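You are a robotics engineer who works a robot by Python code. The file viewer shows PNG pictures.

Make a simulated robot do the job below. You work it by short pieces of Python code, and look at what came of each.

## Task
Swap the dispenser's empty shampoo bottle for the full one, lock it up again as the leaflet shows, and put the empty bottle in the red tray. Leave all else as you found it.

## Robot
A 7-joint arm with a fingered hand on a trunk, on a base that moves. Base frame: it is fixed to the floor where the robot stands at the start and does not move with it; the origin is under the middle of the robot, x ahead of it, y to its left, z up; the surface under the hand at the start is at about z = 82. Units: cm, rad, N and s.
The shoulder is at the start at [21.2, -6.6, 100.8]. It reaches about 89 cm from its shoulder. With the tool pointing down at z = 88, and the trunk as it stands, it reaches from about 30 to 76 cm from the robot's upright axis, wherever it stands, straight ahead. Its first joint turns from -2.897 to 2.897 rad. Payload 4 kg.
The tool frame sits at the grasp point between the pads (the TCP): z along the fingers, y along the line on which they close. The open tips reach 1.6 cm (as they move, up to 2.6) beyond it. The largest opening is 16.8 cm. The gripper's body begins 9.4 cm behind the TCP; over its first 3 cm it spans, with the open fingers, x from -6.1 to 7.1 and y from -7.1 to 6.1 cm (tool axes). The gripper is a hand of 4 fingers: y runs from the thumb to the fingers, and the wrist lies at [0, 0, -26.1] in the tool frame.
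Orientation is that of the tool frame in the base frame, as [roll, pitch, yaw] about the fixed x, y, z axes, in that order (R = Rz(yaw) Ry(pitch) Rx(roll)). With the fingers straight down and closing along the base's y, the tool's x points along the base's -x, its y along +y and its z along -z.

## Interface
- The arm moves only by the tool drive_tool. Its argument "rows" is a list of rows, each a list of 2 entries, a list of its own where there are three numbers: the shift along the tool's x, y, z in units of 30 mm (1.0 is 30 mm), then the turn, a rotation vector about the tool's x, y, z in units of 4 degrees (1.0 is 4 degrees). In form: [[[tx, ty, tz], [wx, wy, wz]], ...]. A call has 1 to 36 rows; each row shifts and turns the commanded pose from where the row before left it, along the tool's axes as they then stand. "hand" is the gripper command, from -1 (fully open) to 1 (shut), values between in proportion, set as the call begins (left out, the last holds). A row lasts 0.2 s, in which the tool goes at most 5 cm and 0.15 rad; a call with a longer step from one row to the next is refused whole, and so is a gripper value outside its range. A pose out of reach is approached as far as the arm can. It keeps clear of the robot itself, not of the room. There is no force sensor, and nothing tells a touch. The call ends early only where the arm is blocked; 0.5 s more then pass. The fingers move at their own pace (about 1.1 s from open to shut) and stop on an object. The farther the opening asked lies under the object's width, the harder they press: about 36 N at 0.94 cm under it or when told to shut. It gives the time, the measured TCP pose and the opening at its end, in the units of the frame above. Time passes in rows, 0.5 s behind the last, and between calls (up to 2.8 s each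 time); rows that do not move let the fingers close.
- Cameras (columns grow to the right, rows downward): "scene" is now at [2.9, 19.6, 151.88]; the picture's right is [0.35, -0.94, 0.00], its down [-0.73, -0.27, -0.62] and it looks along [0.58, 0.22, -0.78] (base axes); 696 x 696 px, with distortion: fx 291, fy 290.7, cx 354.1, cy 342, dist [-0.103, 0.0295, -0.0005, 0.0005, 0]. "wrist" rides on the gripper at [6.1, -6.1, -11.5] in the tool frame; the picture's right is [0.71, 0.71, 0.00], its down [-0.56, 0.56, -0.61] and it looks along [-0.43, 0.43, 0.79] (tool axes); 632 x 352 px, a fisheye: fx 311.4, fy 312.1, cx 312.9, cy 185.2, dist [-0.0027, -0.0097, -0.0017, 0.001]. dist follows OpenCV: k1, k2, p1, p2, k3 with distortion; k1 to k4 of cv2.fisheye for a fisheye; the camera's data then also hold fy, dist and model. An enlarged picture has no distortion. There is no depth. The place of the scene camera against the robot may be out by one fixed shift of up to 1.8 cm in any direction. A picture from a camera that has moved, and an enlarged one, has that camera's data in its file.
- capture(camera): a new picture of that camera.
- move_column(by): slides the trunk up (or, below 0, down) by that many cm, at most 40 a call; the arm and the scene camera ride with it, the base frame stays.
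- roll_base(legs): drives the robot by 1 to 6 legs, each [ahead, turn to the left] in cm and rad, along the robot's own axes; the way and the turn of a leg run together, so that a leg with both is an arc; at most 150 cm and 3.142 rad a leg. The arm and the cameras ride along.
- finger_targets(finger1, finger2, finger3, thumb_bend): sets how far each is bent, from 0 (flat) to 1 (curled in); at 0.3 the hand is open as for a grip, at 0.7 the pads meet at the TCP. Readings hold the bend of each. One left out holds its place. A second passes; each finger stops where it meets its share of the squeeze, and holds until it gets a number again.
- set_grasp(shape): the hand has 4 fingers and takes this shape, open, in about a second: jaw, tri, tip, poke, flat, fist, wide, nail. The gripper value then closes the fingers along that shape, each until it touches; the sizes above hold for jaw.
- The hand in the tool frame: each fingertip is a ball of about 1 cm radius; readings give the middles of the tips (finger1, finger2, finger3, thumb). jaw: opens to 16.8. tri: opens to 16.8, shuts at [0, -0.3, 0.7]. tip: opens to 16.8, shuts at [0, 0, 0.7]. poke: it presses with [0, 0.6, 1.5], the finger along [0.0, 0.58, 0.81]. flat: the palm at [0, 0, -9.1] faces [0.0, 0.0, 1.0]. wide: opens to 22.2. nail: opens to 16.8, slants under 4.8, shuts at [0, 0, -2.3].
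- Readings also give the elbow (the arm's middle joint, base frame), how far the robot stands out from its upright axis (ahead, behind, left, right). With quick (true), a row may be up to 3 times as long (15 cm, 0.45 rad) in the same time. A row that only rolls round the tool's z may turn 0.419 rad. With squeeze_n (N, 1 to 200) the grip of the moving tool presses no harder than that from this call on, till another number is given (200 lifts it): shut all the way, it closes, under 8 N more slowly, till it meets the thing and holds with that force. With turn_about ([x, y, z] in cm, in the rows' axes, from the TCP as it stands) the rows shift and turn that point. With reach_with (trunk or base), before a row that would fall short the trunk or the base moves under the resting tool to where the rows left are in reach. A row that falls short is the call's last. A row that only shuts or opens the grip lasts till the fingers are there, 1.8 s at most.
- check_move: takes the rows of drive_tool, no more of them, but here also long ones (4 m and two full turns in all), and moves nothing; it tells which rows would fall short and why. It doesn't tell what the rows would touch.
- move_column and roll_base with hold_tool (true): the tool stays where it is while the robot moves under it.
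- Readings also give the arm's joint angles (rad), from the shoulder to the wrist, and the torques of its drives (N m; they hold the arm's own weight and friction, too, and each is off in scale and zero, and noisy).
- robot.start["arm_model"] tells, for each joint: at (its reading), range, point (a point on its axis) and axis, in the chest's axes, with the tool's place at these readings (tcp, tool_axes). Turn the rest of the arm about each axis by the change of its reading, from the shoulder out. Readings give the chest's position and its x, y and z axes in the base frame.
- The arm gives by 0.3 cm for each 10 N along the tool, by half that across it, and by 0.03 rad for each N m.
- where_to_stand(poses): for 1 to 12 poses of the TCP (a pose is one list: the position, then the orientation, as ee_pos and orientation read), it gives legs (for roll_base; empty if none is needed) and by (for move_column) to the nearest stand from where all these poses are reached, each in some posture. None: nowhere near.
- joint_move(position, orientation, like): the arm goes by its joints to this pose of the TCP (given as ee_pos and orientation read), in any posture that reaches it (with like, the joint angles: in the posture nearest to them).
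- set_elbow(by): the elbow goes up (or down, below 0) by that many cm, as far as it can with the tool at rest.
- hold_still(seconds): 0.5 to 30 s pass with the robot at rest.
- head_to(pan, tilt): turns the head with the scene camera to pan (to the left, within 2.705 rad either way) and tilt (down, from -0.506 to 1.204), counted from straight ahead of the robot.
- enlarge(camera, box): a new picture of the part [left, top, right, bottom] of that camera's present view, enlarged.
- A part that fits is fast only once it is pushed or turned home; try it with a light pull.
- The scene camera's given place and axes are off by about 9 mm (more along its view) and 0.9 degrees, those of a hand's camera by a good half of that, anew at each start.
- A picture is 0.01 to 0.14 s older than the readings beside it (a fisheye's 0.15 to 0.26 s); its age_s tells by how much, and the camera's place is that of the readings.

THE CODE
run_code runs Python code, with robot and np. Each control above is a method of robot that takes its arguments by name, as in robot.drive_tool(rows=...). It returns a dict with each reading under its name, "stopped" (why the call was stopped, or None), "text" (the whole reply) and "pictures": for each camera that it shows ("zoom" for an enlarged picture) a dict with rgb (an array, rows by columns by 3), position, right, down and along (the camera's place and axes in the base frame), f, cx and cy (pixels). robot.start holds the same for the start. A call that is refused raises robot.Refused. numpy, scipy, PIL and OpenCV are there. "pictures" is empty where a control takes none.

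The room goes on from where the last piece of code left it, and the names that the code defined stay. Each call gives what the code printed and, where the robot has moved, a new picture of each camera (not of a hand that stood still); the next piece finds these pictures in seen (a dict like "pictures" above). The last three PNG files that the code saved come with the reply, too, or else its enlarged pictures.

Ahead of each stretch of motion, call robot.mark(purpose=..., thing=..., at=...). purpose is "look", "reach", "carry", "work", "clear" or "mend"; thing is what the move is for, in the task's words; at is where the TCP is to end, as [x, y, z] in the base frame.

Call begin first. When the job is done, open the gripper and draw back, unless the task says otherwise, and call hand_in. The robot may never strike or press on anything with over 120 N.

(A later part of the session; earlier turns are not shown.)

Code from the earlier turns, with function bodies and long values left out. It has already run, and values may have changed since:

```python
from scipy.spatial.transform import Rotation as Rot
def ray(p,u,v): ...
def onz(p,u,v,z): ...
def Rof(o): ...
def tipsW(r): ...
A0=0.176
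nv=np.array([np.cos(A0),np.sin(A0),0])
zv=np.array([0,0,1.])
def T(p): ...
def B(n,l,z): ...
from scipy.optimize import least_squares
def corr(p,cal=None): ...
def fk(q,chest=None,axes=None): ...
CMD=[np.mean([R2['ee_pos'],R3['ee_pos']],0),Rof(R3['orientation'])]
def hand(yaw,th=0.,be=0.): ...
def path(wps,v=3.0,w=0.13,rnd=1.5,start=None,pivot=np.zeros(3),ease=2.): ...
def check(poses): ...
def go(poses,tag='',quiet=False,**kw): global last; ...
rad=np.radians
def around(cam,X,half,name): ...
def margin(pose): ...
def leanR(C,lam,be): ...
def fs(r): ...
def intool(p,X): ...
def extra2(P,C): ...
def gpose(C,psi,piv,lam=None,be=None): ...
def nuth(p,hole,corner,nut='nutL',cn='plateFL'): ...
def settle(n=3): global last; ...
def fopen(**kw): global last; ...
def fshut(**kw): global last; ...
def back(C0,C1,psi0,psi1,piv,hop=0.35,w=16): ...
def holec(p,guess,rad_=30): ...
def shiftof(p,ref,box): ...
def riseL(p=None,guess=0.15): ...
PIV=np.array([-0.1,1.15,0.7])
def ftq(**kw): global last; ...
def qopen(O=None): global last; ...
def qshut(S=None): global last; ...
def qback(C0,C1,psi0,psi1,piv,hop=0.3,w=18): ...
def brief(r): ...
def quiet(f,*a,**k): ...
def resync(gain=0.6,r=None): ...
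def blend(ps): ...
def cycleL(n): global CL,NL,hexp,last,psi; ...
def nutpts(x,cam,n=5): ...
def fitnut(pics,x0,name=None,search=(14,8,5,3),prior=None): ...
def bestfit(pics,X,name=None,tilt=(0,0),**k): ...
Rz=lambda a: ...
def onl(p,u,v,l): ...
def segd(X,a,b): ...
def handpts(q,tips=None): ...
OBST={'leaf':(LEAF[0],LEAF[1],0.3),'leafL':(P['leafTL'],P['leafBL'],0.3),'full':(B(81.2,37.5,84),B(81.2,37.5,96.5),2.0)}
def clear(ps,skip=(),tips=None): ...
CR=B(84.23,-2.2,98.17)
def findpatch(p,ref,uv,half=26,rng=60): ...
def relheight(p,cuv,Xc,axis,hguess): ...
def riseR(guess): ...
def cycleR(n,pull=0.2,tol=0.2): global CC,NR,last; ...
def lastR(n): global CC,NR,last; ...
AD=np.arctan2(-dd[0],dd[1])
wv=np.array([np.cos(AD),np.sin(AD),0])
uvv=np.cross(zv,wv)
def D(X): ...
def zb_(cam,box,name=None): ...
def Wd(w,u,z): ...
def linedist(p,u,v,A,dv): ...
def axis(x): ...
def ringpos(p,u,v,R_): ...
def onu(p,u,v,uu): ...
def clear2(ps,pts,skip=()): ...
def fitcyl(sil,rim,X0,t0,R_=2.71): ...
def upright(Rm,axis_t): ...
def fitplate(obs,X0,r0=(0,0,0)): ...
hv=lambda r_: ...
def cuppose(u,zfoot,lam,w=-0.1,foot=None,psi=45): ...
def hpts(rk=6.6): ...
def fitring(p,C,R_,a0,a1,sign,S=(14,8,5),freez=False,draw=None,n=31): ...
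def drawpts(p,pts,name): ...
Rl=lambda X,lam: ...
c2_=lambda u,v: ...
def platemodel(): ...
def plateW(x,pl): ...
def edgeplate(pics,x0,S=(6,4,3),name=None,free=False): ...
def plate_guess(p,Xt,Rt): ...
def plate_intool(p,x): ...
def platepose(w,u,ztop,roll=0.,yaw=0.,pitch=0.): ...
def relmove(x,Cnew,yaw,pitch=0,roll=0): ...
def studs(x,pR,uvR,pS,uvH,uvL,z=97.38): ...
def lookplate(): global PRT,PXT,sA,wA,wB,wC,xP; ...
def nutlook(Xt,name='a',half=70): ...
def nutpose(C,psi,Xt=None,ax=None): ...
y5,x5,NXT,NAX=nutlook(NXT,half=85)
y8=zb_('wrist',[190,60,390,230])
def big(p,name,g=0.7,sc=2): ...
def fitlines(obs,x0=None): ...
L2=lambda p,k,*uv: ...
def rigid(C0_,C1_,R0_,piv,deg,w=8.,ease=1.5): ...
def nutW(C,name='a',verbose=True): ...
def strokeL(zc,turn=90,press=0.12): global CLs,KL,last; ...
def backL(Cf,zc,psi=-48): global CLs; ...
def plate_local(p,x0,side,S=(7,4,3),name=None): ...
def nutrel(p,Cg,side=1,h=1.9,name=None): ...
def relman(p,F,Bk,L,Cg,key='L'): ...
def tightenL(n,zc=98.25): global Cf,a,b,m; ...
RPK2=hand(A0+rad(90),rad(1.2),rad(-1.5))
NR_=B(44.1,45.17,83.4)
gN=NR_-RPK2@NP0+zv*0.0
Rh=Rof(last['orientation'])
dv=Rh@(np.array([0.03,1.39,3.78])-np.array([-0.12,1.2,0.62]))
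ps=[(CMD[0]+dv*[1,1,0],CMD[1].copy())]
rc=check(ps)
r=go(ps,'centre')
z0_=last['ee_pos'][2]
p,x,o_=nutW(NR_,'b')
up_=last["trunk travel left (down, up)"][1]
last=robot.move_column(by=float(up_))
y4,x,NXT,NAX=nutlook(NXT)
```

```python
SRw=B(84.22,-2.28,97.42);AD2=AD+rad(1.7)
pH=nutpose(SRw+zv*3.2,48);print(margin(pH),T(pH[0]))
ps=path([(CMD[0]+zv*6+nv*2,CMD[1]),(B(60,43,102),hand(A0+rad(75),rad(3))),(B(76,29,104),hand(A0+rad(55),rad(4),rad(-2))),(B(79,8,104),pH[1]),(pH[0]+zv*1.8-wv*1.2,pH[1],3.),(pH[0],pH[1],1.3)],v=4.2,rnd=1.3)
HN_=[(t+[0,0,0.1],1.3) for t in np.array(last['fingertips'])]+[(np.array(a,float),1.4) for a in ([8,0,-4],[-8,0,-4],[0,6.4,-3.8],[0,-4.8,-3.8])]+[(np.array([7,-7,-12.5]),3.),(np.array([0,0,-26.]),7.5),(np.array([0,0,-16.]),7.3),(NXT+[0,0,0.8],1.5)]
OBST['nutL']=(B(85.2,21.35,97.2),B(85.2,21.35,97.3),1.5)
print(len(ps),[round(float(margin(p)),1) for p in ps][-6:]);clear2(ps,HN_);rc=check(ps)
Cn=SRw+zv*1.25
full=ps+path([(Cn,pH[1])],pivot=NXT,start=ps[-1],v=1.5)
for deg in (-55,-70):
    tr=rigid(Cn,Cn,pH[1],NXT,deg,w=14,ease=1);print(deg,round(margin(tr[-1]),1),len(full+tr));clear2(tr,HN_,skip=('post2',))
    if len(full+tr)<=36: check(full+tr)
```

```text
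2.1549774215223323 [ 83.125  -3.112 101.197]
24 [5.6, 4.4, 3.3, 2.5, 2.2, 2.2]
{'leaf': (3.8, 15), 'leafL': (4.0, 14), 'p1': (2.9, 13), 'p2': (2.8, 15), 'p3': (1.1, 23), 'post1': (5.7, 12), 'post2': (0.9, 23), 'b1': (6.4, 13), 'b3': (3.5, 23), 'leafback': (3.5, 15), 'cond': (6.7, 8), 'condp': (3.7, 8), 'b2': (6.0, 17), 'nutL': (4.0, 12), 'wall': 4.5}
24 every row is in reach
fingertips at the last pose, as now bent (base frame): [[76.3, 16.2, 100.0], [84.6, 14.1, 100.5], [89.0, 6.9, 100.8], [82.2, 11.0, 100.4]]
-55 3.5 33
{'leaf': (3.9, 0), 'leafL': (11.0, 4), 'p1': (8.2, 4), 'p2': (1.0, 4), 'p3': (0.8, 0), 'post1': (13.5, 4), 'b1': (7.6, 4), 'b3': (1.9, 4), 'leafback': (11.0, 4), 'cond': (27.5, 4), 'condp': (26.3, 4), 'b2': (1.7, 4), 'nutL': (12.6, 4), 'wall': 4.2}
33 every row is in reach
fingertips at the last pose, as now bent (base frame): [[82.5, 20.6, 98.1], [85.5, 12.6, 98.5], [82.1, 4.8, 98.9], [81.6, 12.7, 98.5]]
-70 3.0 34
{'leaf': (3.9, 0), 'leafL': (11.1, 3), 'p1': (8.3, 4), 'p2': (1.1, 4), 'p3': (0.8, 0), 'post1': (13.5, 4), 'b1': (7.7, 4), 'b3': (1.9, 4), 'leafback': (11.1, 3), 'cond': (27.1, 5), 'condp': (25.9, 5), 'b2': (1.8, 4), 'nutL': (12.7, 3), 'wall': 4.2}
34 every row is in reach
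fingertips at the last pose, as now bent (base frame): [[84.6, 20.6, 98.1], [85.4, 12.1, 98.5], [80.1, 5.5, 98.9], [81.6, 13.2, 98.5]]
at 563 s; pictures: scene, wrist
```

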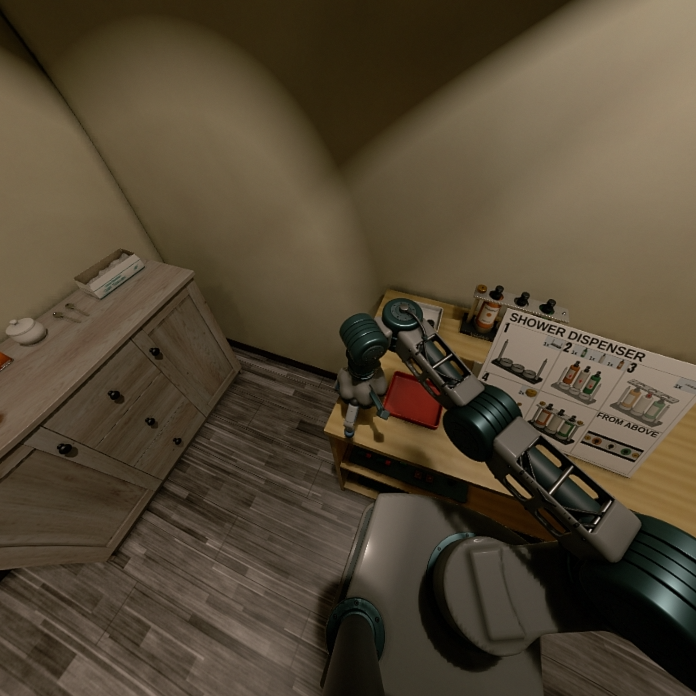

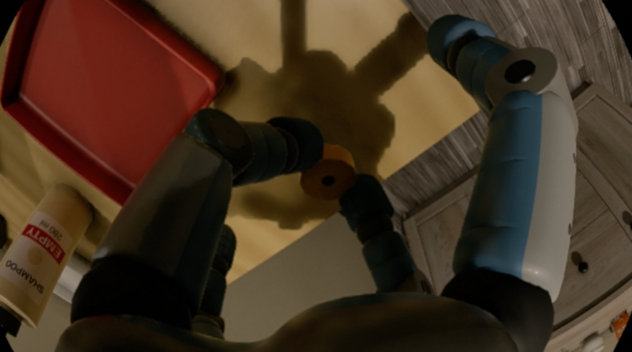

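```python
pH=nutpose(SRw+zv*3.1-uvv*0.6,48)
ps=path([(CMD[0]+zv*6+nv*2,CMD[1]),(B(60,43,102),hand(A0+rad(75),rad(3))),(B(76,29,104),hand(A0+rad(55),rad(4),rad(-2))),(B(79,8,104),pH[1]),(pH[0]+zv*1.8-wv*1.2,pH[1],3.),(pH[0],pH[1],1.3)],v=4.2,rnd=1.3)
rc=check(ps);assert 'every row' in rc['text']
r=go(ps,'carry');print([l for l in r['text'].split('\n') if 'reach' in l],T(r['elbow']))
y5,x5,NXT,NAX=nutlook(NXT,half=85);big(y5,'a')
y8=zb_('wrist',[250,60,500,230]);big(y8,'b')
```

```text
24 would fall short: row 23 (row 23: the arm can't take that pose from this posture; short by 0.8 cm and 0.0 rad; another posture of the arm reaches the last pose; with reach_with the robot looks for a place from which the rows are in reach)
fingertips at the last pose, as now bent (base frame): [[76.4, 15.6, 99.9], [84.6, 13.5, 100.4], [89.0, 6.3, 100.7], [82.3, 10.4, 100.3]]
Traceback (most recent call last):
  File "code173", line 3, in <module>
    rc=check(ps);assert 'every row' in rc['text']
                        ^^^^^^^^^^^^^^^^^^^^^^^^^
AssertionError
at 563 s; pictures: scene, wrist
```

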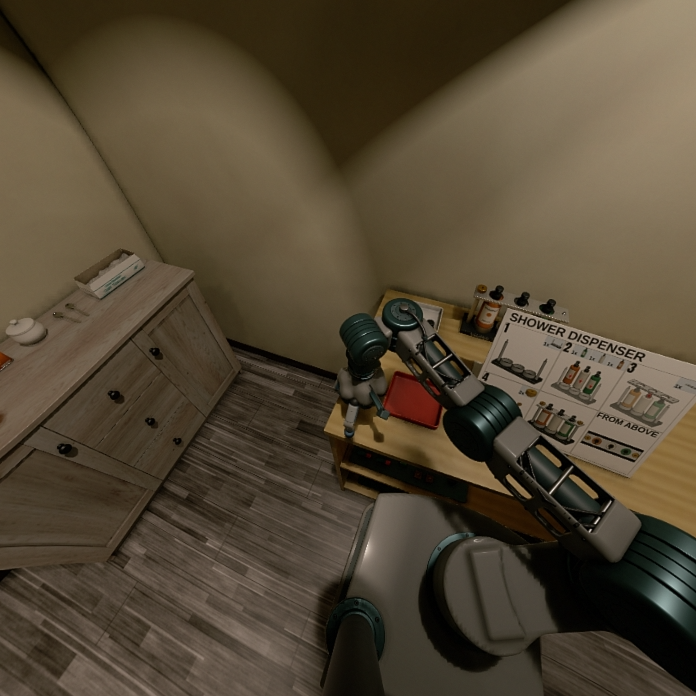

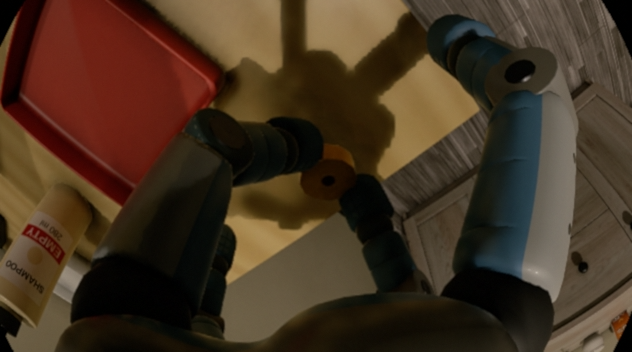

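```python
CHP=np.array(last['chest position']);CHA=np.array(last['chest axes']);QR=np.array(robot.start['arm_model']['range'])
def ik(pose,q0,w=0.02):
    def f(q):
        t,Rm,_=fk(q,CHP,CHA);return np.concatenate([t-pose[0],26*Rot.from_matrix(Rm@pose[1].T).as_rotvec(),w*(q-q0)])
    s=least_squares(f,np.clip(q0,QR[:,0]+1e-3,QR[:,1]-1e-3),bounds=(QR[:,0],QR[:,1]));return s.x,np.linalg.norm(s.fun[:6])
qn=np.array(last['joint angles']);print(T(fk(qn,CHP,CHA)[0]),T(last['ee_pos']))
pA=(B(46,44.5,98),CMD[1]);qA,e=ik(pA,qn);print('A',qA.round(2),e)
for nm,pB in [('B1',(B(58,43,104),hand(A0+rad(75),rad(3)))),('B2',(B(74,30,106),hand(A0+rad(55),rad(5),rad(-3))))]:
    qB,e=ik(pB,np.array([-0.1,-0.5,0.3,1.6,0,1.1,-0.5]));print(nm,qB.round(2),e)
    tr=[fk(qA+(qB-qA)*s,CHP,CHA) for s in np.linspace(0,1,11)]
    print([T(t[0]).round(0).tolist() for t in tr]);print('elbow',[T(t[2][3]).round(0).tolist() for t in tr][::2]);print('lean',[round(float(np.degrees(np.arccos(-t[1][2,2]))),0) for t in tr])
    clear2([(t[0],t[1]) for t in tr],HN_)
print(ik(pH,np.array([0.2,-0.1,0.8,0.9,0,1.3,-0.5])))
```

```text
[43.989 44.098 87.613] [43.87  44.049 87.71 ]
A [ 1.   -1.97  1.08  0.46 -1.3   1.58  0.7 ] 3.3363649869605583e-05
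B1 [-0.14 -0.61  0.16  1.75 -0.08  1.19 -0.49] 5.549813285927797e-06
[[46.0, 44.0, 98.0], [48.0, 45.0, 99.0], [49.0, 46.0, 101.0], [51.0, 46.0, 102.0], [53.0, 47.0, 103.0], [54.0, 47.0, 103.0], [55.0, 47.0, 104.0], [56.0, 46.0, 104.0], [57.0, 46.0, 104.0], [58.0, 45.0, 104.0], [58.0, 43.0, 104.0]]
elbow [[38.0, 21.0, 120.0], [41.0, 21.0, 124.0], [42.0, 21.0, 128.0], [42.0, 21.0, 131.0], [40.0, 22.0, 134.0], [37.0, 22.0, 136.0]]
lean [2.0, 1.0, 3.0, 5.0, 6.0, 7.0, 7.0, 6.0, 6.0, 4.0, 3.0]
{'leaf': (21.0, 10), 'leafL': (20.2, 10), 'p1': (29.1, 10), 'p2': (34.6, 10), 'p3': (40.7, 10), 'post1': (27.0, 10), 'post2': (45.4, 10), 'b1': (29.1, 10), 'b3': (40.2, 10), 'leafback': (21.0, 10), 'cond': (9.9, 10), 'condp': (7.7, 10), 'b2': (34.3, 10), 'nutL': (25.6, 10), 'wall': 27.3}
B2 [ 0.   -0.35  0.39  1.36 -0.03  1.29 -0.58] 1.6780555629244304e-05
[[46.0, 44.0, 98.0], [50.0, 44.0, 99.0], [53.0, 44.0, 100.0], [57.0, 43.0, 101.0], [61.0, 43.0, 102.0], [64.0, 41.0, 103.0], [67.0, 40.0, 104.0], [70.0, 38.0, 105.0], [72.0, 36.0, 105.0], [73.0, 33.0, 106.0], [74.0, 30.0, 106.0]]
elbow [[38.0, 21.0, 120.0], [42.0, 20.0, 123.0], [45.0, 19.0, 126.0], [46.0, 19.0, 129.0], [46.0, 19.0, 131.0], [45.0, 19.0, 133.0]]
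lean [2.0, 1.0, 2.0, 4.0, 4.0, 5.0, 5.0, 6.0, 6.0, 6.0, 6.0]
{'leaf': (7.8, 10), 'leafL': (7.8, 10), 'p1': (9.6, 10), 'p2': (15.3, 10), 'p3': (21.9, 10), 'post1': (9.3, 10), 'post2': (27.3, 10), 'b1': (11.9, 10), 'b3': (22.6, 10), 'leafback': (7.8, 10), 'cond': (8.2, 4), 'condp': (5.7, 10), 'b2': (16.7, 10), 'nutL': (7.6, 10), 'wall': 12.6}
(array([ 0.336,  0.013,  0.905,  0.689, -0.544,  1.425, -0.564]), np.float64(0.1396543469987818))
at 563 s; pictures: none, as the robot has not moved
```

```python
pA=(B(45,44.3,95),CMD[1].copy());ps=path([pA],v=3.5,ease=1.5);rc=check(ps);assert 'every row' in rc['text']
r=go(ps,'lift')
pB=(B(58,43,104),hand(A0+rad(75),rad(3)));qB,e=ik(pB,np.array([-0.1,-0.5,0.3,1.6,0,1.1,-0.5]))
last=robot.joint_move(position=pB[0].tolist(),orientation=Rot.from_matrix(pB[1]).as_euler('xyz').tolist(),like=qB.tolist())
CMD[0],CMD[1]=pB[0].copy(),pB[1].copy();print(brief(last),last['joint angles'],last['stopped'])
y4,x,NXT,NAX=nutlook(NXT)
for du in (0.5,):
    pH=nutpose(SRw+zv*3.1-uvv*du,48)
    ps=path([(B(76,29,104),hand(A0+rad(55),rad(4),rad(-2.5))),(B(79,8,104),pH[1]),(pH[0]+zv*1.8-wv*1.2,pH[1],3.),(pH[0],pH[1],1.3)],v=4.2,rnd=1.3)
    clear2(ps,HN_);rc=check(ps)
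```

```text
4 every row is in reach
fingertips at the last pose, as now bent (base frame): [[28.9, 50.1, 94.1], [36.1, 54.6, 94.0], [44.5, 52.8, 94.5], [36.8, 50.7, 94.4]]
lift t 564.2 stop None T [44.98 44.25 95.01] err [-0.02 -0.05  0.01] rot [-0.1  0.   0. ] q [1.114, -2.086, 1.164, 0.377, -1.264, 1.583, 0.668] tq [0.02, 0.24, -13.25, -5.07, 0.18, 0.1, 0.02] tips [[8.02, -0.05, 0.64], [-0.01, 3.23, 0.95], [-7.87, -0.01, 0.66], [-0.07, -0.68, 0.55]] chest z 109.62
t 567.7 err [ 0.03 -0.09 -0.02] rot [-0.3  0.   0.1] A [3.23 0.95] B [-0.68  0.55] tq [0.56, -0.42, -7.36, -6.13, 0.06, 0.07, -0.04] q45 [1.707, -0.072] ch 109.61 [-0.133, -0.627, 0.159, 1.707, -0.072, 1.234, -0.482] None
nut top [ 58.55  44.19 103.28] tilt(about n,l) deg [-3.1  3.1] phase 16.2 n [52] med res 0.09 off []
in tool [-0.15  1.34  0.73] axis [-0.04   0.112 -0.993]
{'leaf': (3.8, 9), 'leafL': (3.9, 8), 'p1': (3.1, 8), 'p2': (2.6, 9), 'p3': (1.4, 14), 'post1': (5.9, 7), 'post2': (0.9, 18), 'b1': (6.5, 8), 'b3': (3.7, 18), 'leafback': (3.6, 10), 'cond': (7.3, 5), 'condp': (3.9, 5), 'b2': (6.1, 11), 'nutL': (4.2, 7), 'wall': 4.6}
19 would fall short: row 16 (row 16: the arm can't take that pose from this posture; short by 1.3 cm and 0.0 rad; another posture of the arm reaches the last pose; with reach_with the robot looks for a place from which the rows are in reach)
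fingertips at the last pose, as now bent (base frame): [[76.1, 15.7, 100.1], [84.4, 13.6, 100.5], [88.8, 6.3, 100.7], [82.0, 10.5, 100.4]]
at 568 s; pictures: scene, wrist, a.png, c.png
```

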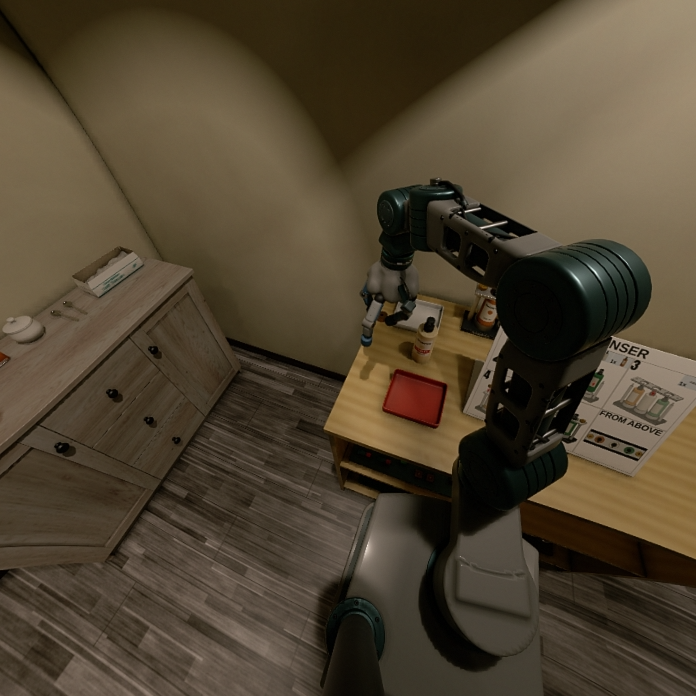

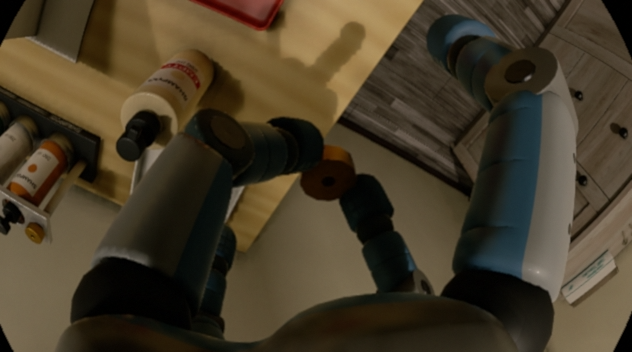

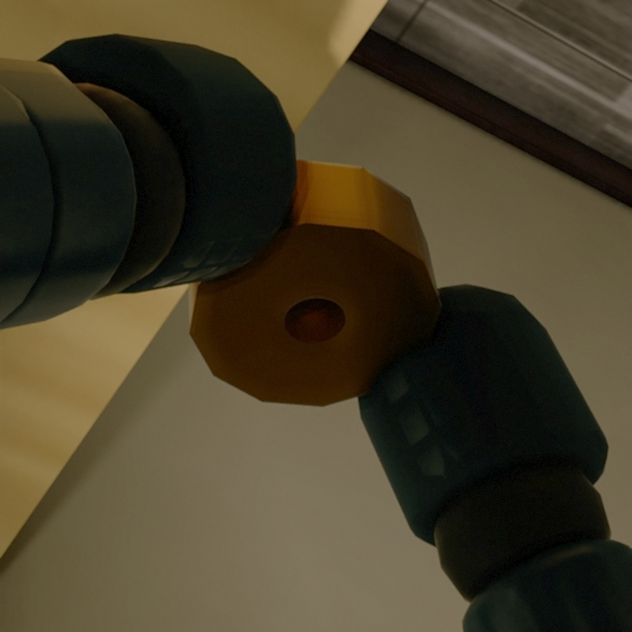

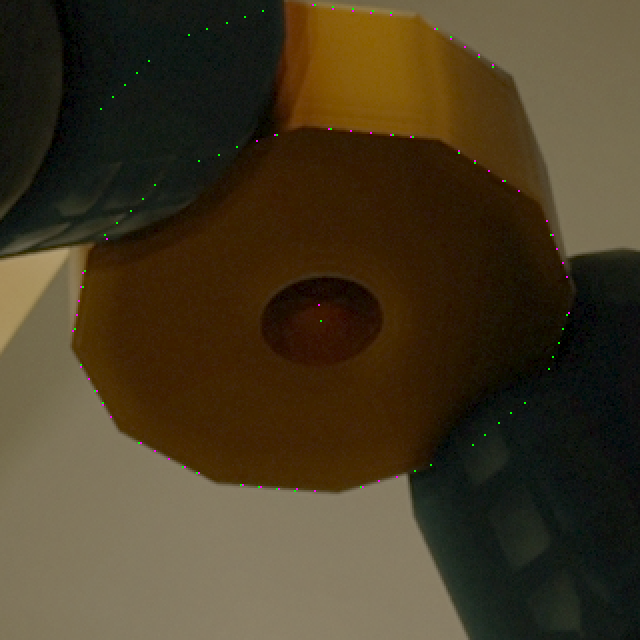

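```python
up_=last["trunk travel left (down, up)"][1];print(up_,last['chest position'])
last=robot.move_column(by=1.0);CMD[0]=CMD[0]+zv*1.0;print(brief(last));resync(1.0)
CHP=np.array(last['chest position'])
for psi in (40,32,25):
    pH=nutpose(SRw+zv*3.1-uvv*0.4,psi);Rtr=leanR(SRw,7,-1)@hand(AD+rad(psi))
    ps=path([(B(76,29,104),hand(A0+rad(50),rad(4),rad(-2.5))),(B(78.5,8,104),Rtr),(pH[0]+zv*1.7-wv*1.4,Rtr,3.),(pH[0],pH[1],1.3)],v=4.2,rnd=1.3)
    print(psi,ik(pH,np.array([0.2,-0.1,0.8,0.9,0,1.3,-0.5]),w=0.005));clear2(ps,HN_)
    Cn=SRw+zv*1.25
    full=ps+path([(Cn,pH[1])],pivot=NXT,start=ps[-1],v=1.0);tr=rigid(Cn,Cn,pH[1],NXT,-50,w=8,ease=1.5);clear2(tr,HN_,skip=('post2',));check(full+tr)
```

```text
1.0 [6.81, 15.67, 109.61]
t 568.5 err [ 0.01 -0.07 -0.02] rot [-0.3  0.  -0. ] A [3.23 0.95] B [-0.68  0.55] tq [0.02, 0.44, -7.65, -6.15, -0.03, 0.08, 0.02] q45 [1.714, -0.068] ch 110.51
40 (array([ 0.334, -0.006,  0.875,  0.739, -0.448,  1.414, -0.5  ]), np.float64(1.5994750955958458e-05))
{'leaf': (3.6, 11), 'leafL': (3.8, 9), 'p1': (3.6, 7), 'p2': (3.0, 9), 'p3': (1.3, 14), 'post1': (6.3, 6), 'post2': (0.8, 18), 'b1': (6.9, 7), 'b3': (3.7, 18), 'leafback': (3.8, 9), 'cond': (7.5, 6), 'condp': (4.2, 5), 'b2': (6.2, 12), 'nutL': (4.5, 6), 'wall': 5.3}
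{'leaf': (4.0, 0), 'leafL': (11.1, 6), 'p1': (8.2, 7), 'p2': (0.9, 7), 'p3': (0.9, 0), 'post1': (13.4, 7), 'b1': (7.6, 7), 'b3': (2.0, 7), 'leafback': (11.1, 6), 'cond': (27.5, 7), 'condp': (26.3, 7), 'b2': (1.8, 7), 'nutL': (12.6, 6), 'wall': 4.3}
31 every row is in reach
fingertips at the last pose, as now bent (base frame): [[82.6, 20.7, 98.1], [85.2, 12.6, 98.5], [81.4, 5.0, 98.7], [81.3, 12.9, 98.4]]
32 (array([ 0.324, -0.031,  0.817,  0.84 , -0.25 ,  1.37 , -0.524]), np.float64(2.211260785209951e-06))
{'leaf': (3.7, 10), 'leafL': (3.9, 9), 'p1': (3.5, 7), 'p2': (3.0, 11), 'p3': (1.3, 13), 'post1': (6.1, 6), 'post2': (0.8, 17), 'b1': (6.7, 7), 'b3': (3.7, 17), 'leafback': (3.9, 9), 'cond': (7.4, 5), 'condp': (4.1, 5), 'b2': (6.2, 11), 'nutL': (4.3, 6), 'wall': 5.0}
{'leaf': (4.1, 0), 'leafL': (11.1, 5), 'p1': (8.2, 5), 'p2': (0.9, 5), 'p3': (1.0, 5), 'post1': (13.4, 5), 'b1': (7.6, 5), 'b3': (2.0, 5), 'leafback': (11.1, 5), 'cond': (27.2, 7), 'condp': (26.0, 7), 'b2': (1.8, 5), 'nutL': (12.6, 5), 'wall': 4.3}
30 every row is in reach
fingertips at the last pose, as now bent (base frame): [[83.7, 20.7, 98.1], [85.1, 12.3, 98.4], [80.3, 5.3, 98.7], [81.3, 13.2, 98.4]]
25 (array([ 0.308, -0.034,  0.794,  0.88 , -0.155,  1.35 , -0.478]), np.float64(1.1412788192510332e-06))
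{'leaf': (3.7, 9), 'leafL': (3.7, 9), 'p1': (3.6, 7), 'p2': (3.1, 11), 'p3': (1.3, 13), 'post1': (6.1, 6), 'post2': (0.9, 17), 'b1': (6.8, 7), 'b3': (3.7, 17), 'leafback': (3.7, 9), 'cond': (7.4, 5), 'condp': (4.1, 5), 'b2': (5.6, 17), 'nutL': (4.4, 6), 'wall': 4.7}
{'leaf': (4.4, 0), 'leafL': (11.1, 4), 'p1': (8.2, 4), 'p2': (0.9, 4), 'p3': (1.0, 4), 'post1': (13.5, 4), 'b1': (7.6, 4), 'b3': (2.0, 4), 'leafback': (11.1, 4), 'cond': (27.2, 6), 'condp': (26.0, 6), 'b2': (1.8, 4), 'nutL': (12.6, 4), 'wall': 4.3}
30 every row is in reach
fingertips at the last pose, as now bent (base frame): [[84.8, 20.6, 98.1], [85.1, 12.1, 98.4], [79.5, 5.7, 98.7], [81.5, 13.4, 98.4]]
at 569 s; pictures: scene, wrist
```

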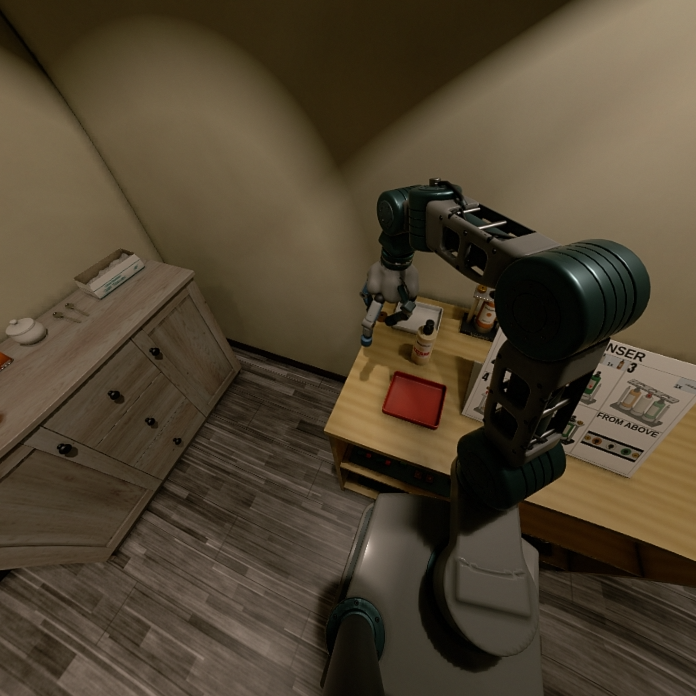

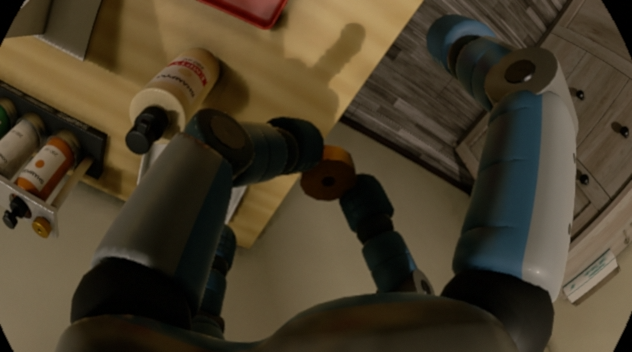

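```python
psi=35
pH=nutpose(SRw+zv*3.1-uvv*0.5,psi);Rtr=leanR(SRw,7,-1)@hand(AD+rad(psi))
ps=path([(B(76,29,104),hand(A0+rad(50),rad(4),rad(-2.5))),(B(78.5,8,104),Rtr),(pH[0]+zv*1.7-wv*1.4,Rtr,3.),(pH[0],pH[1],1.3)],v=4.2,rnd=1.3)
rc=check(ps);assert 'every row' in rc['text']
r=go(ps,'carry');print([l for l in r['text'].split('\n') if 'reach' in l],T(r['elbow']))
y5,x5,NXT,NAX=nutlook(NXT,half=85);big(y5,'a')
y8=zb_('wrist',[230,40,480,230]);big(y8,'b')
```

```text
19 every row is in reach
fingertips at the last pose, as now bent (base frame): [[77.1, 17.4, 99.9], [84.7, 13.4, 100.3], [87.4, 5.3, 100.5], [81.7, 10.9, 100.2]]
carry t 572.8 stop None T [ 82.83  -3.28 100.99] err [-0.04  0.06 -0.1 ] rot [ 0.1 -0.3 -0.2] q [0.33, -0.026, 0.826, 0.829, -0.302, 1.368, -0.532] tq [0.73, 0.44, -12.1, -6.12, -0.07, -0.12, 0.01] tips [[8.02, -0.05, 0.64], [-0.01, 3.23, 0.95], [-7.87, -0.01, 0.66], [-0.01, -0.58, 0.65]] chest z 110.51
[] [ 51.508   2.297 125.77 ]
nut top [ 84.2   -2.8  100.44] tilt(about n,l) deg [0.4 0.6] phase 1.0 n [49] med res 0.37 off []
in tool [-0.15  1.35  0.74] axis [-0.052  0.123 -0.991]
at 573 s; pictures: scene, wrist, c.png, a.png, b.png
```

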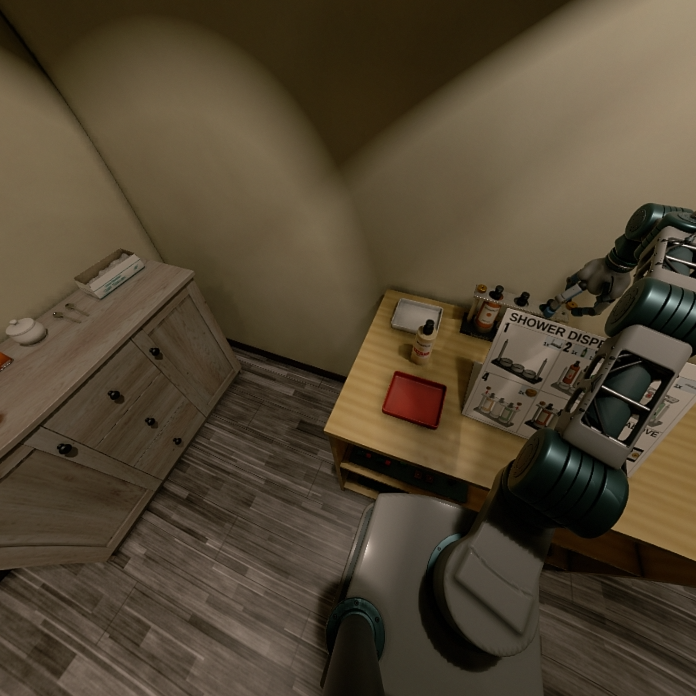

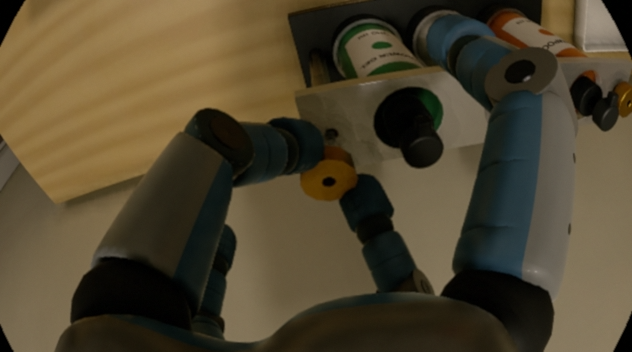

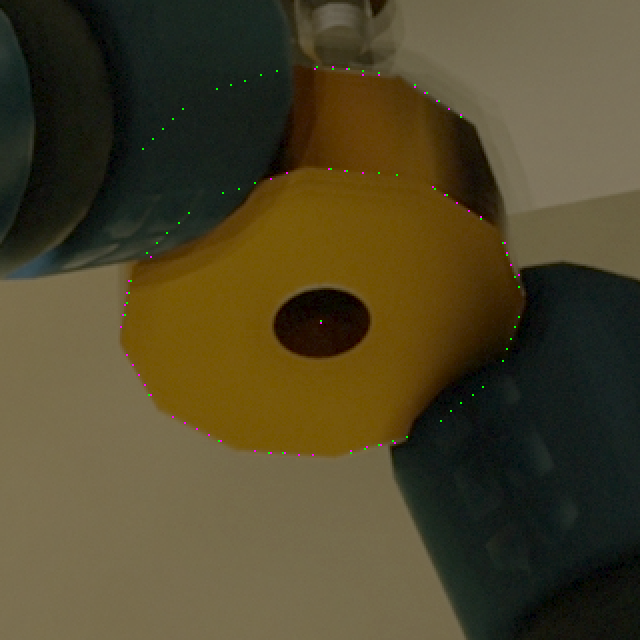

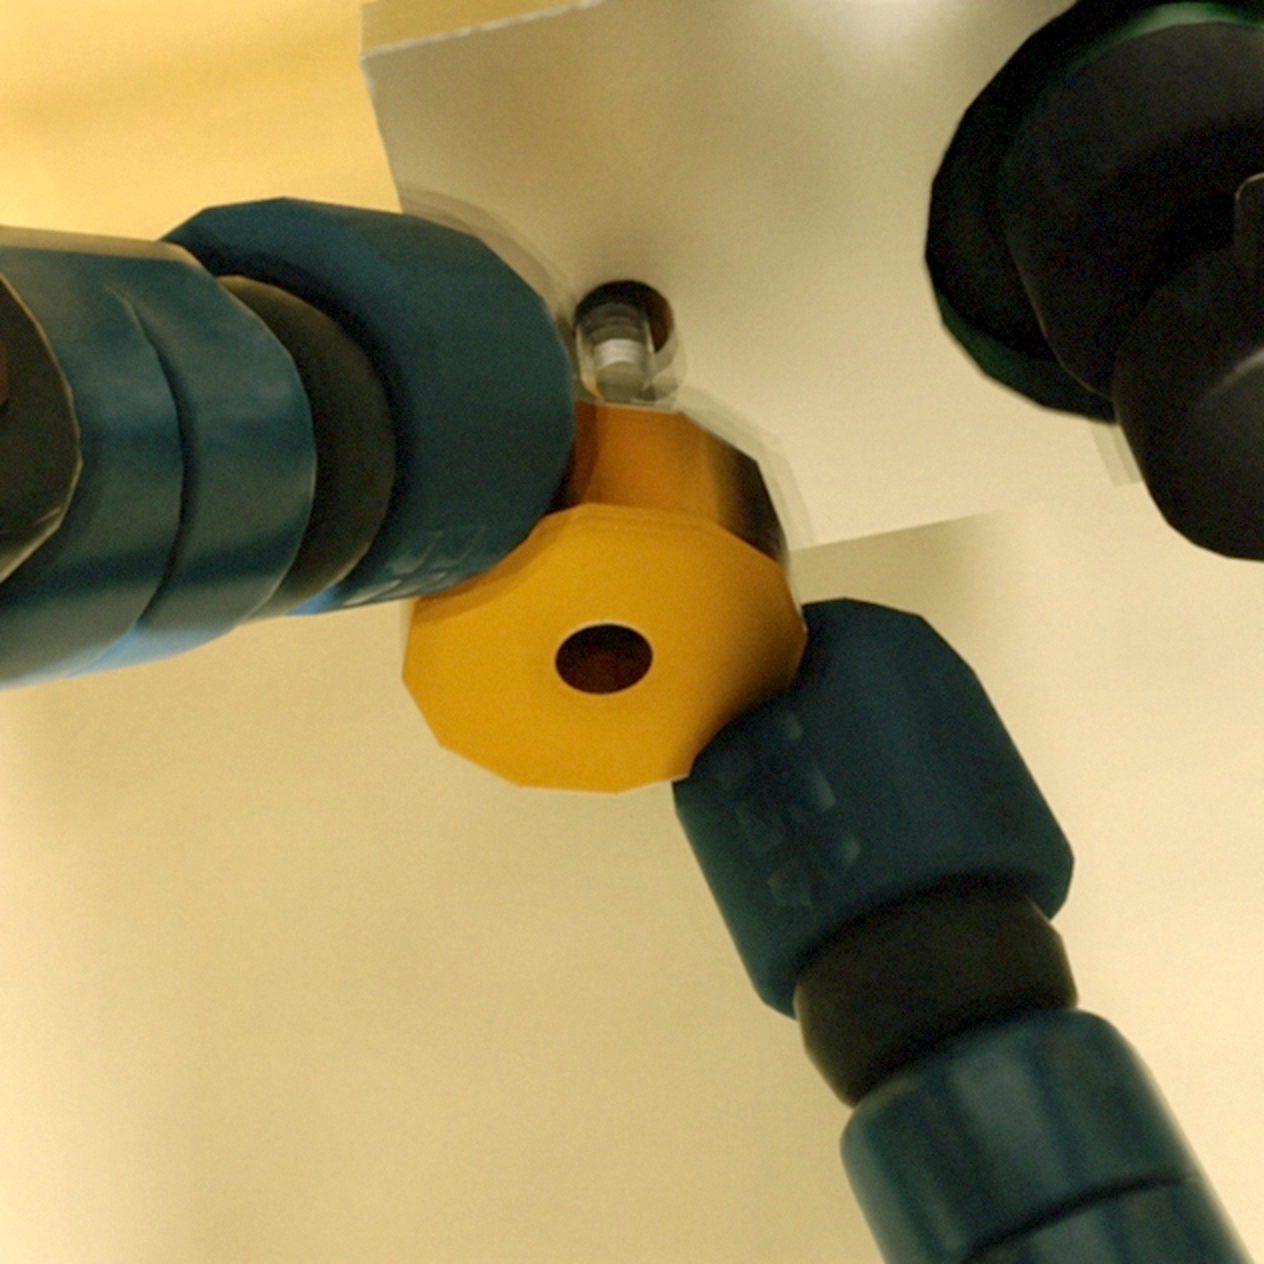

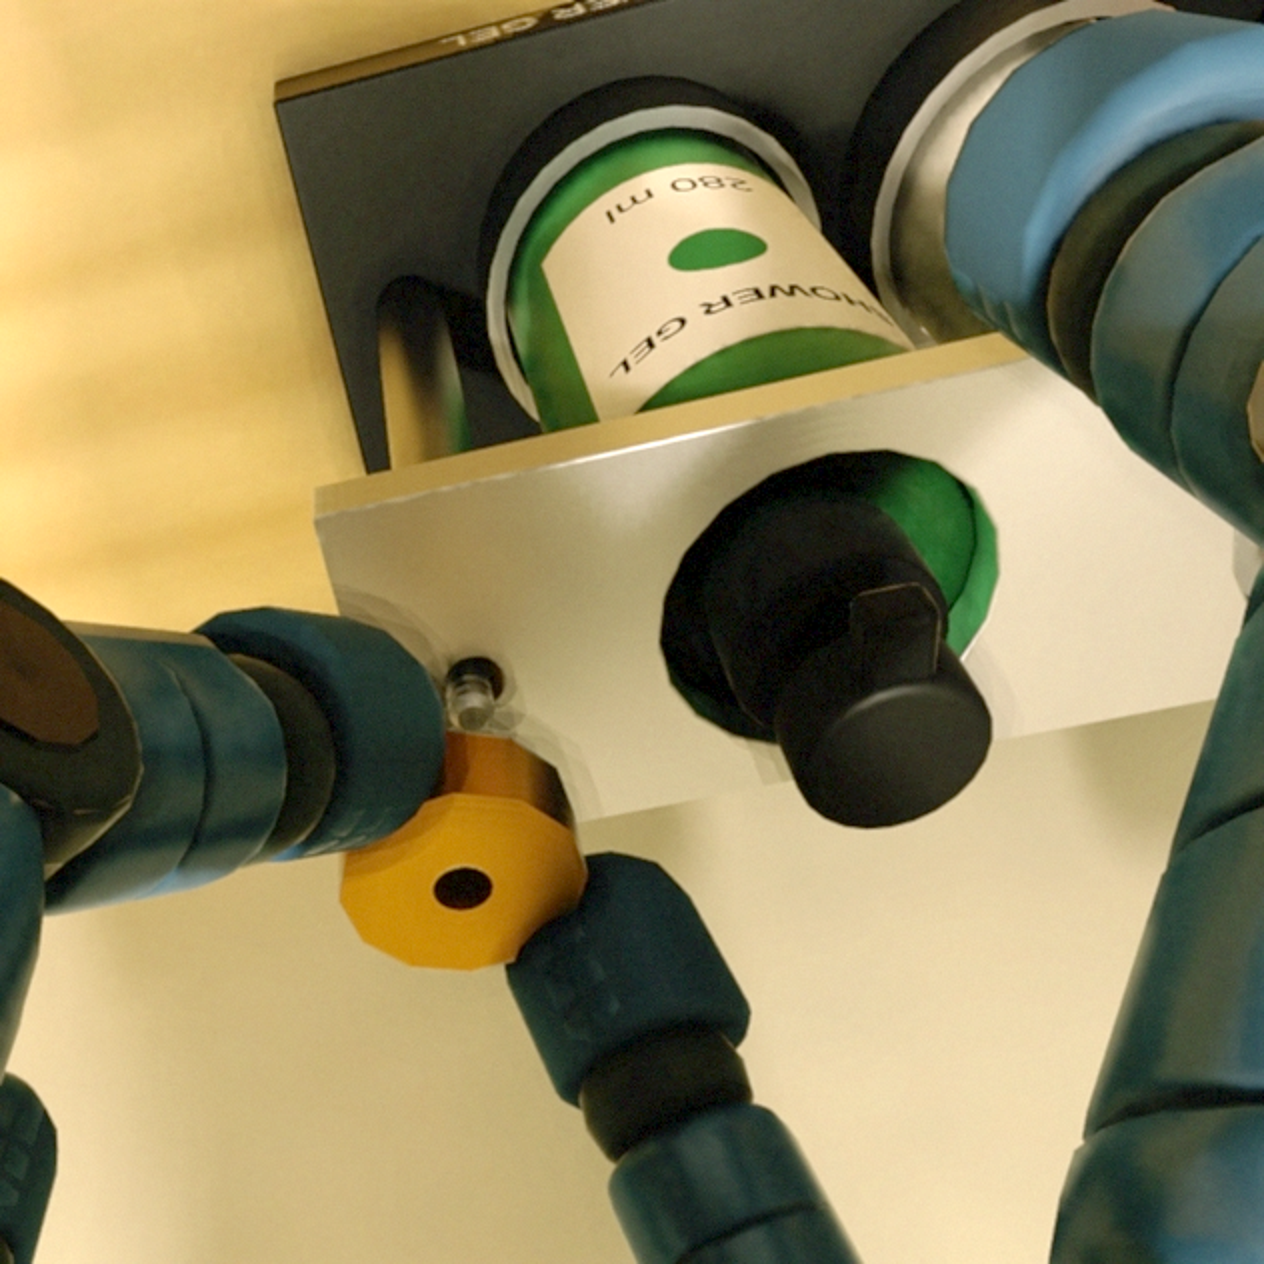

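```python
obs=L2(y8,'F',(314,519),(600,455),(1030,358))+L2(y8,'R',(314,519),(338,612))+L2(y8,'B',(585,820),(1010,739),(1210,699))+L2(y5,'F',(362,57),(590,3))+L2(y5,'R',(364,70),(398,200))+L2(y5,'B',(795,549),(990,514))
_,hR=fitlines(obs);q=corr(y5)
print('hole by edges',D(hR).round(2),'hole seen',D(onz(q,*c2_(623,322),hR[2])).round(2),'rim front',D(onz(q,*c2_(623,281),hR[2])).round(2),'stud base front',D(onz(q,*c2_(614,303),hR[2]-0.25)).round(2))
for h in (0.6,0.65,0.7): print('tip',h,D(onz(q,*c2_(622,386),hR[2]+h)).round(2))
o=q['position'];Xn=o+(x5[:3]-o)*0.996;print('nut',D(Xn).round(2))
y6=around('scene',SRw+zv*1.5,22,'b');big(y6,'b')
```

```text
plate [-0.62 -0.07 96.77] yaw 2.21 res 0.028
hole by edges [ -0.16 -11.89  96.77] hole seen [ -0.17 -11.92  96.77] rim front [ -0.56 -11.87  96.77] stud base front [ -0.19 -11.97  96.52]
tip 0.6 [  0.02 -12.01  97.37]
tip 0.65 [ -0.02 -12.01  97.42]
tip 0.7 [ -0.05 -12.01  97.47]
nut [ -0.02 -12.43 100.48]
b [545, 286, 589, 330] predicted at [348.3 351.6] f 3966.2
at 573 s; pictures: b.png
```

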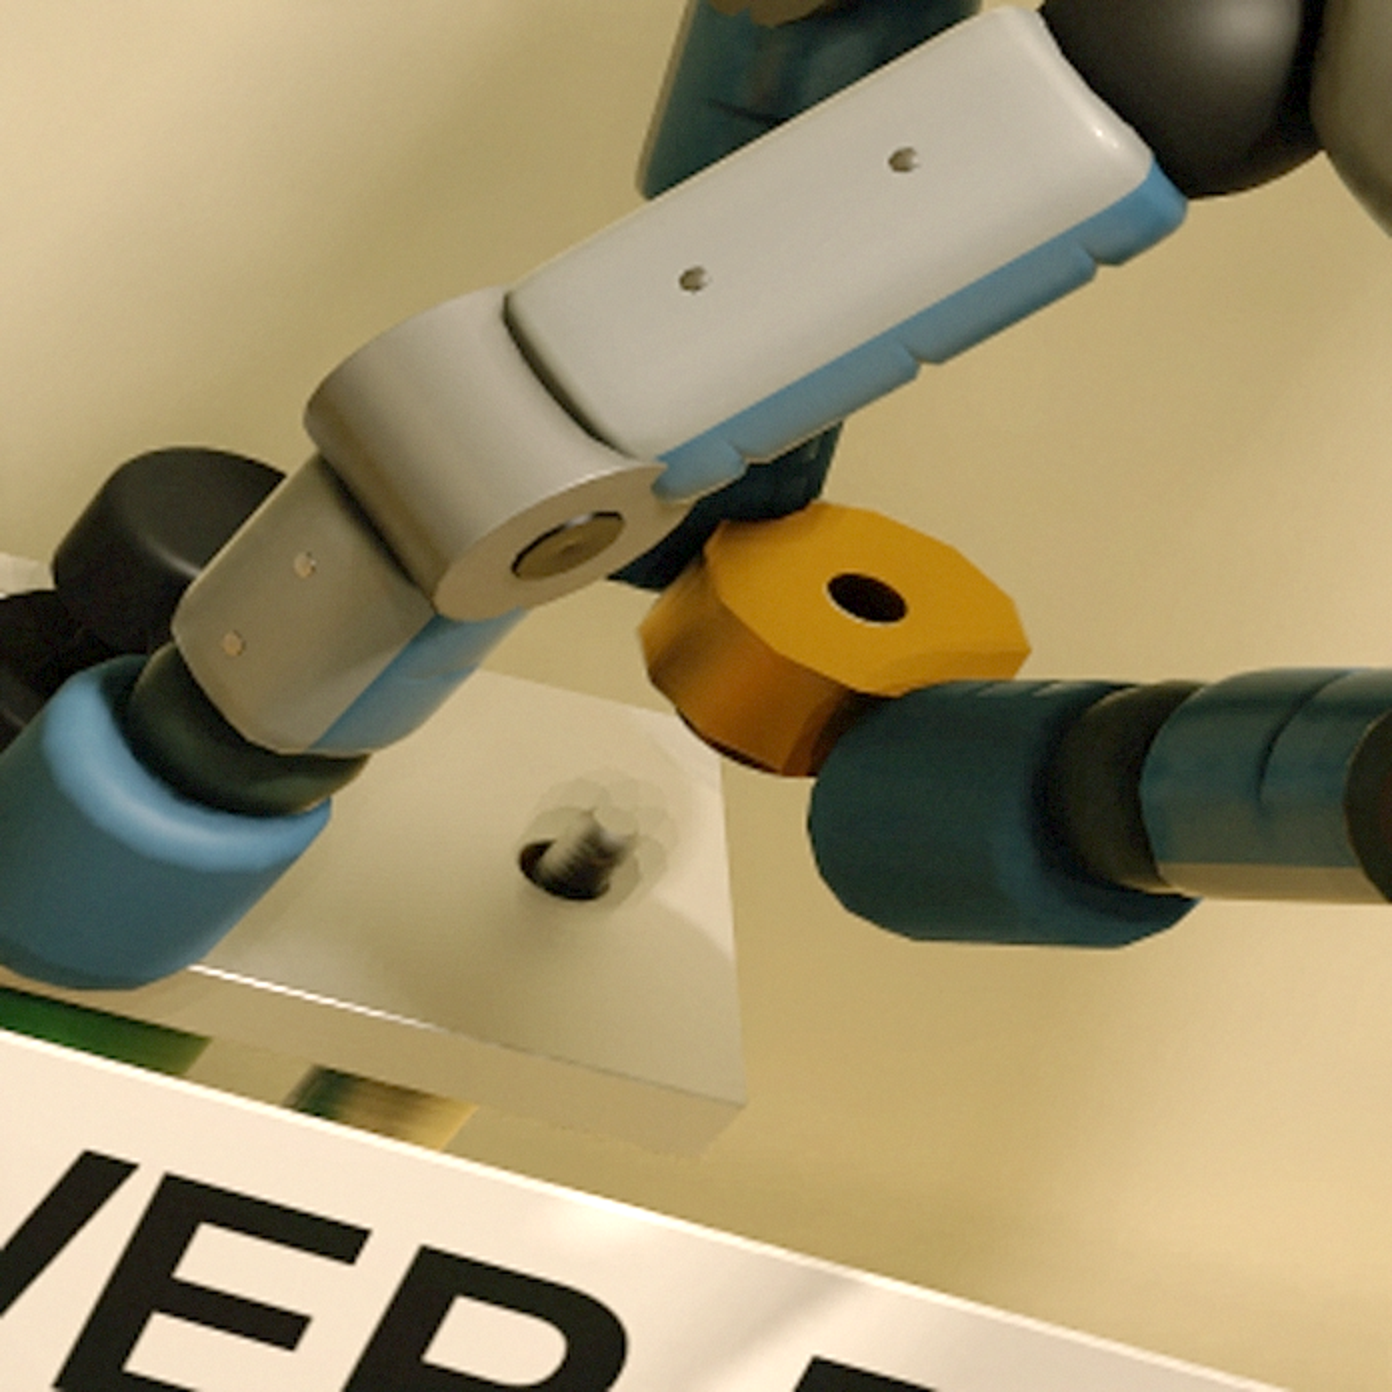

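```python
q=corr(y6);o,d=ray(q,*c2_(566,870));e=(hR-o)-((hR-o)@d)*d;q['position']=q['position']+e
print('scene tip',D(onz(q,*c2_(612,826),hR[2]+0.65)).round(2),'nut',D(onz(q,*c2_(867,597),Xn[2])).round(2))
dl=uvv*0.42-wv*0.04
R0n=upright(CMD[1],NAX);Cn=CMD[0]+CMD[1]@NXT
ps=path([(Cn+dl-zv*0.7,R0n,0.5),(Cn+dl-zv*1.15,R0n,0.35)],pivot=NXT,rnd=0.3,ease=1.2,w=0.03)
rc=check(ps);assert 'every row' in rc['text']
r=go(ps,'over');print([l for l in r['text'].split('\n') if 'reach' in l])
yb,xb,NXT,NAX=nutlook(NXT,half=100);yc=around('scene',SRw+zv*1.0,22,'b')
big(yb,'a');big(yc,'b')
```

```text
scene tip [ -0.17 -11.96  97.42] nut [  0.09 -12.52 100.48]
5 every row is in reach
fingertips at the last pose, as now bent (base frame): [[77.1, 17.8, 98.7], [84.6, 13.9, 99.2], [87.3, 5.8, 99.5], [81.7, 11.4, 99.1]]
over t 574.2 stop None T [82.72 -2.83 99.8 ] err [-0.13  0.1  -0.12] rot [ 0.2  0.  -0.2] q [0.326, -0.044, 0.789, 0.937, -0.206, 1.288, -0.609] tq [0.24, 0.01, -12.28, -5.88, 0.08, -0.32, -0.04] tips [[8.02, -0.05, 0.64], [-0.01, 3.23, 0.95], [-7.87, -0.01, 0.66], [-0.01, -0.58, 0.65]] chest z 110.51
[]
nut top [84.1  -2.23 99.3 ] tilt(about n,l) deg [ 0.4 -0.1] phase 0.6 n [53] med res 0.21 off []
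in tool [-0.14  1.35  0.72] axis [-0.053  0.121 -0.991]
b [544, 287, 588, 331] predicted at [348.7 355.8] f 3966.2
at 574 s; pictures: scene, wrist, c.png, a.png, b.png
```

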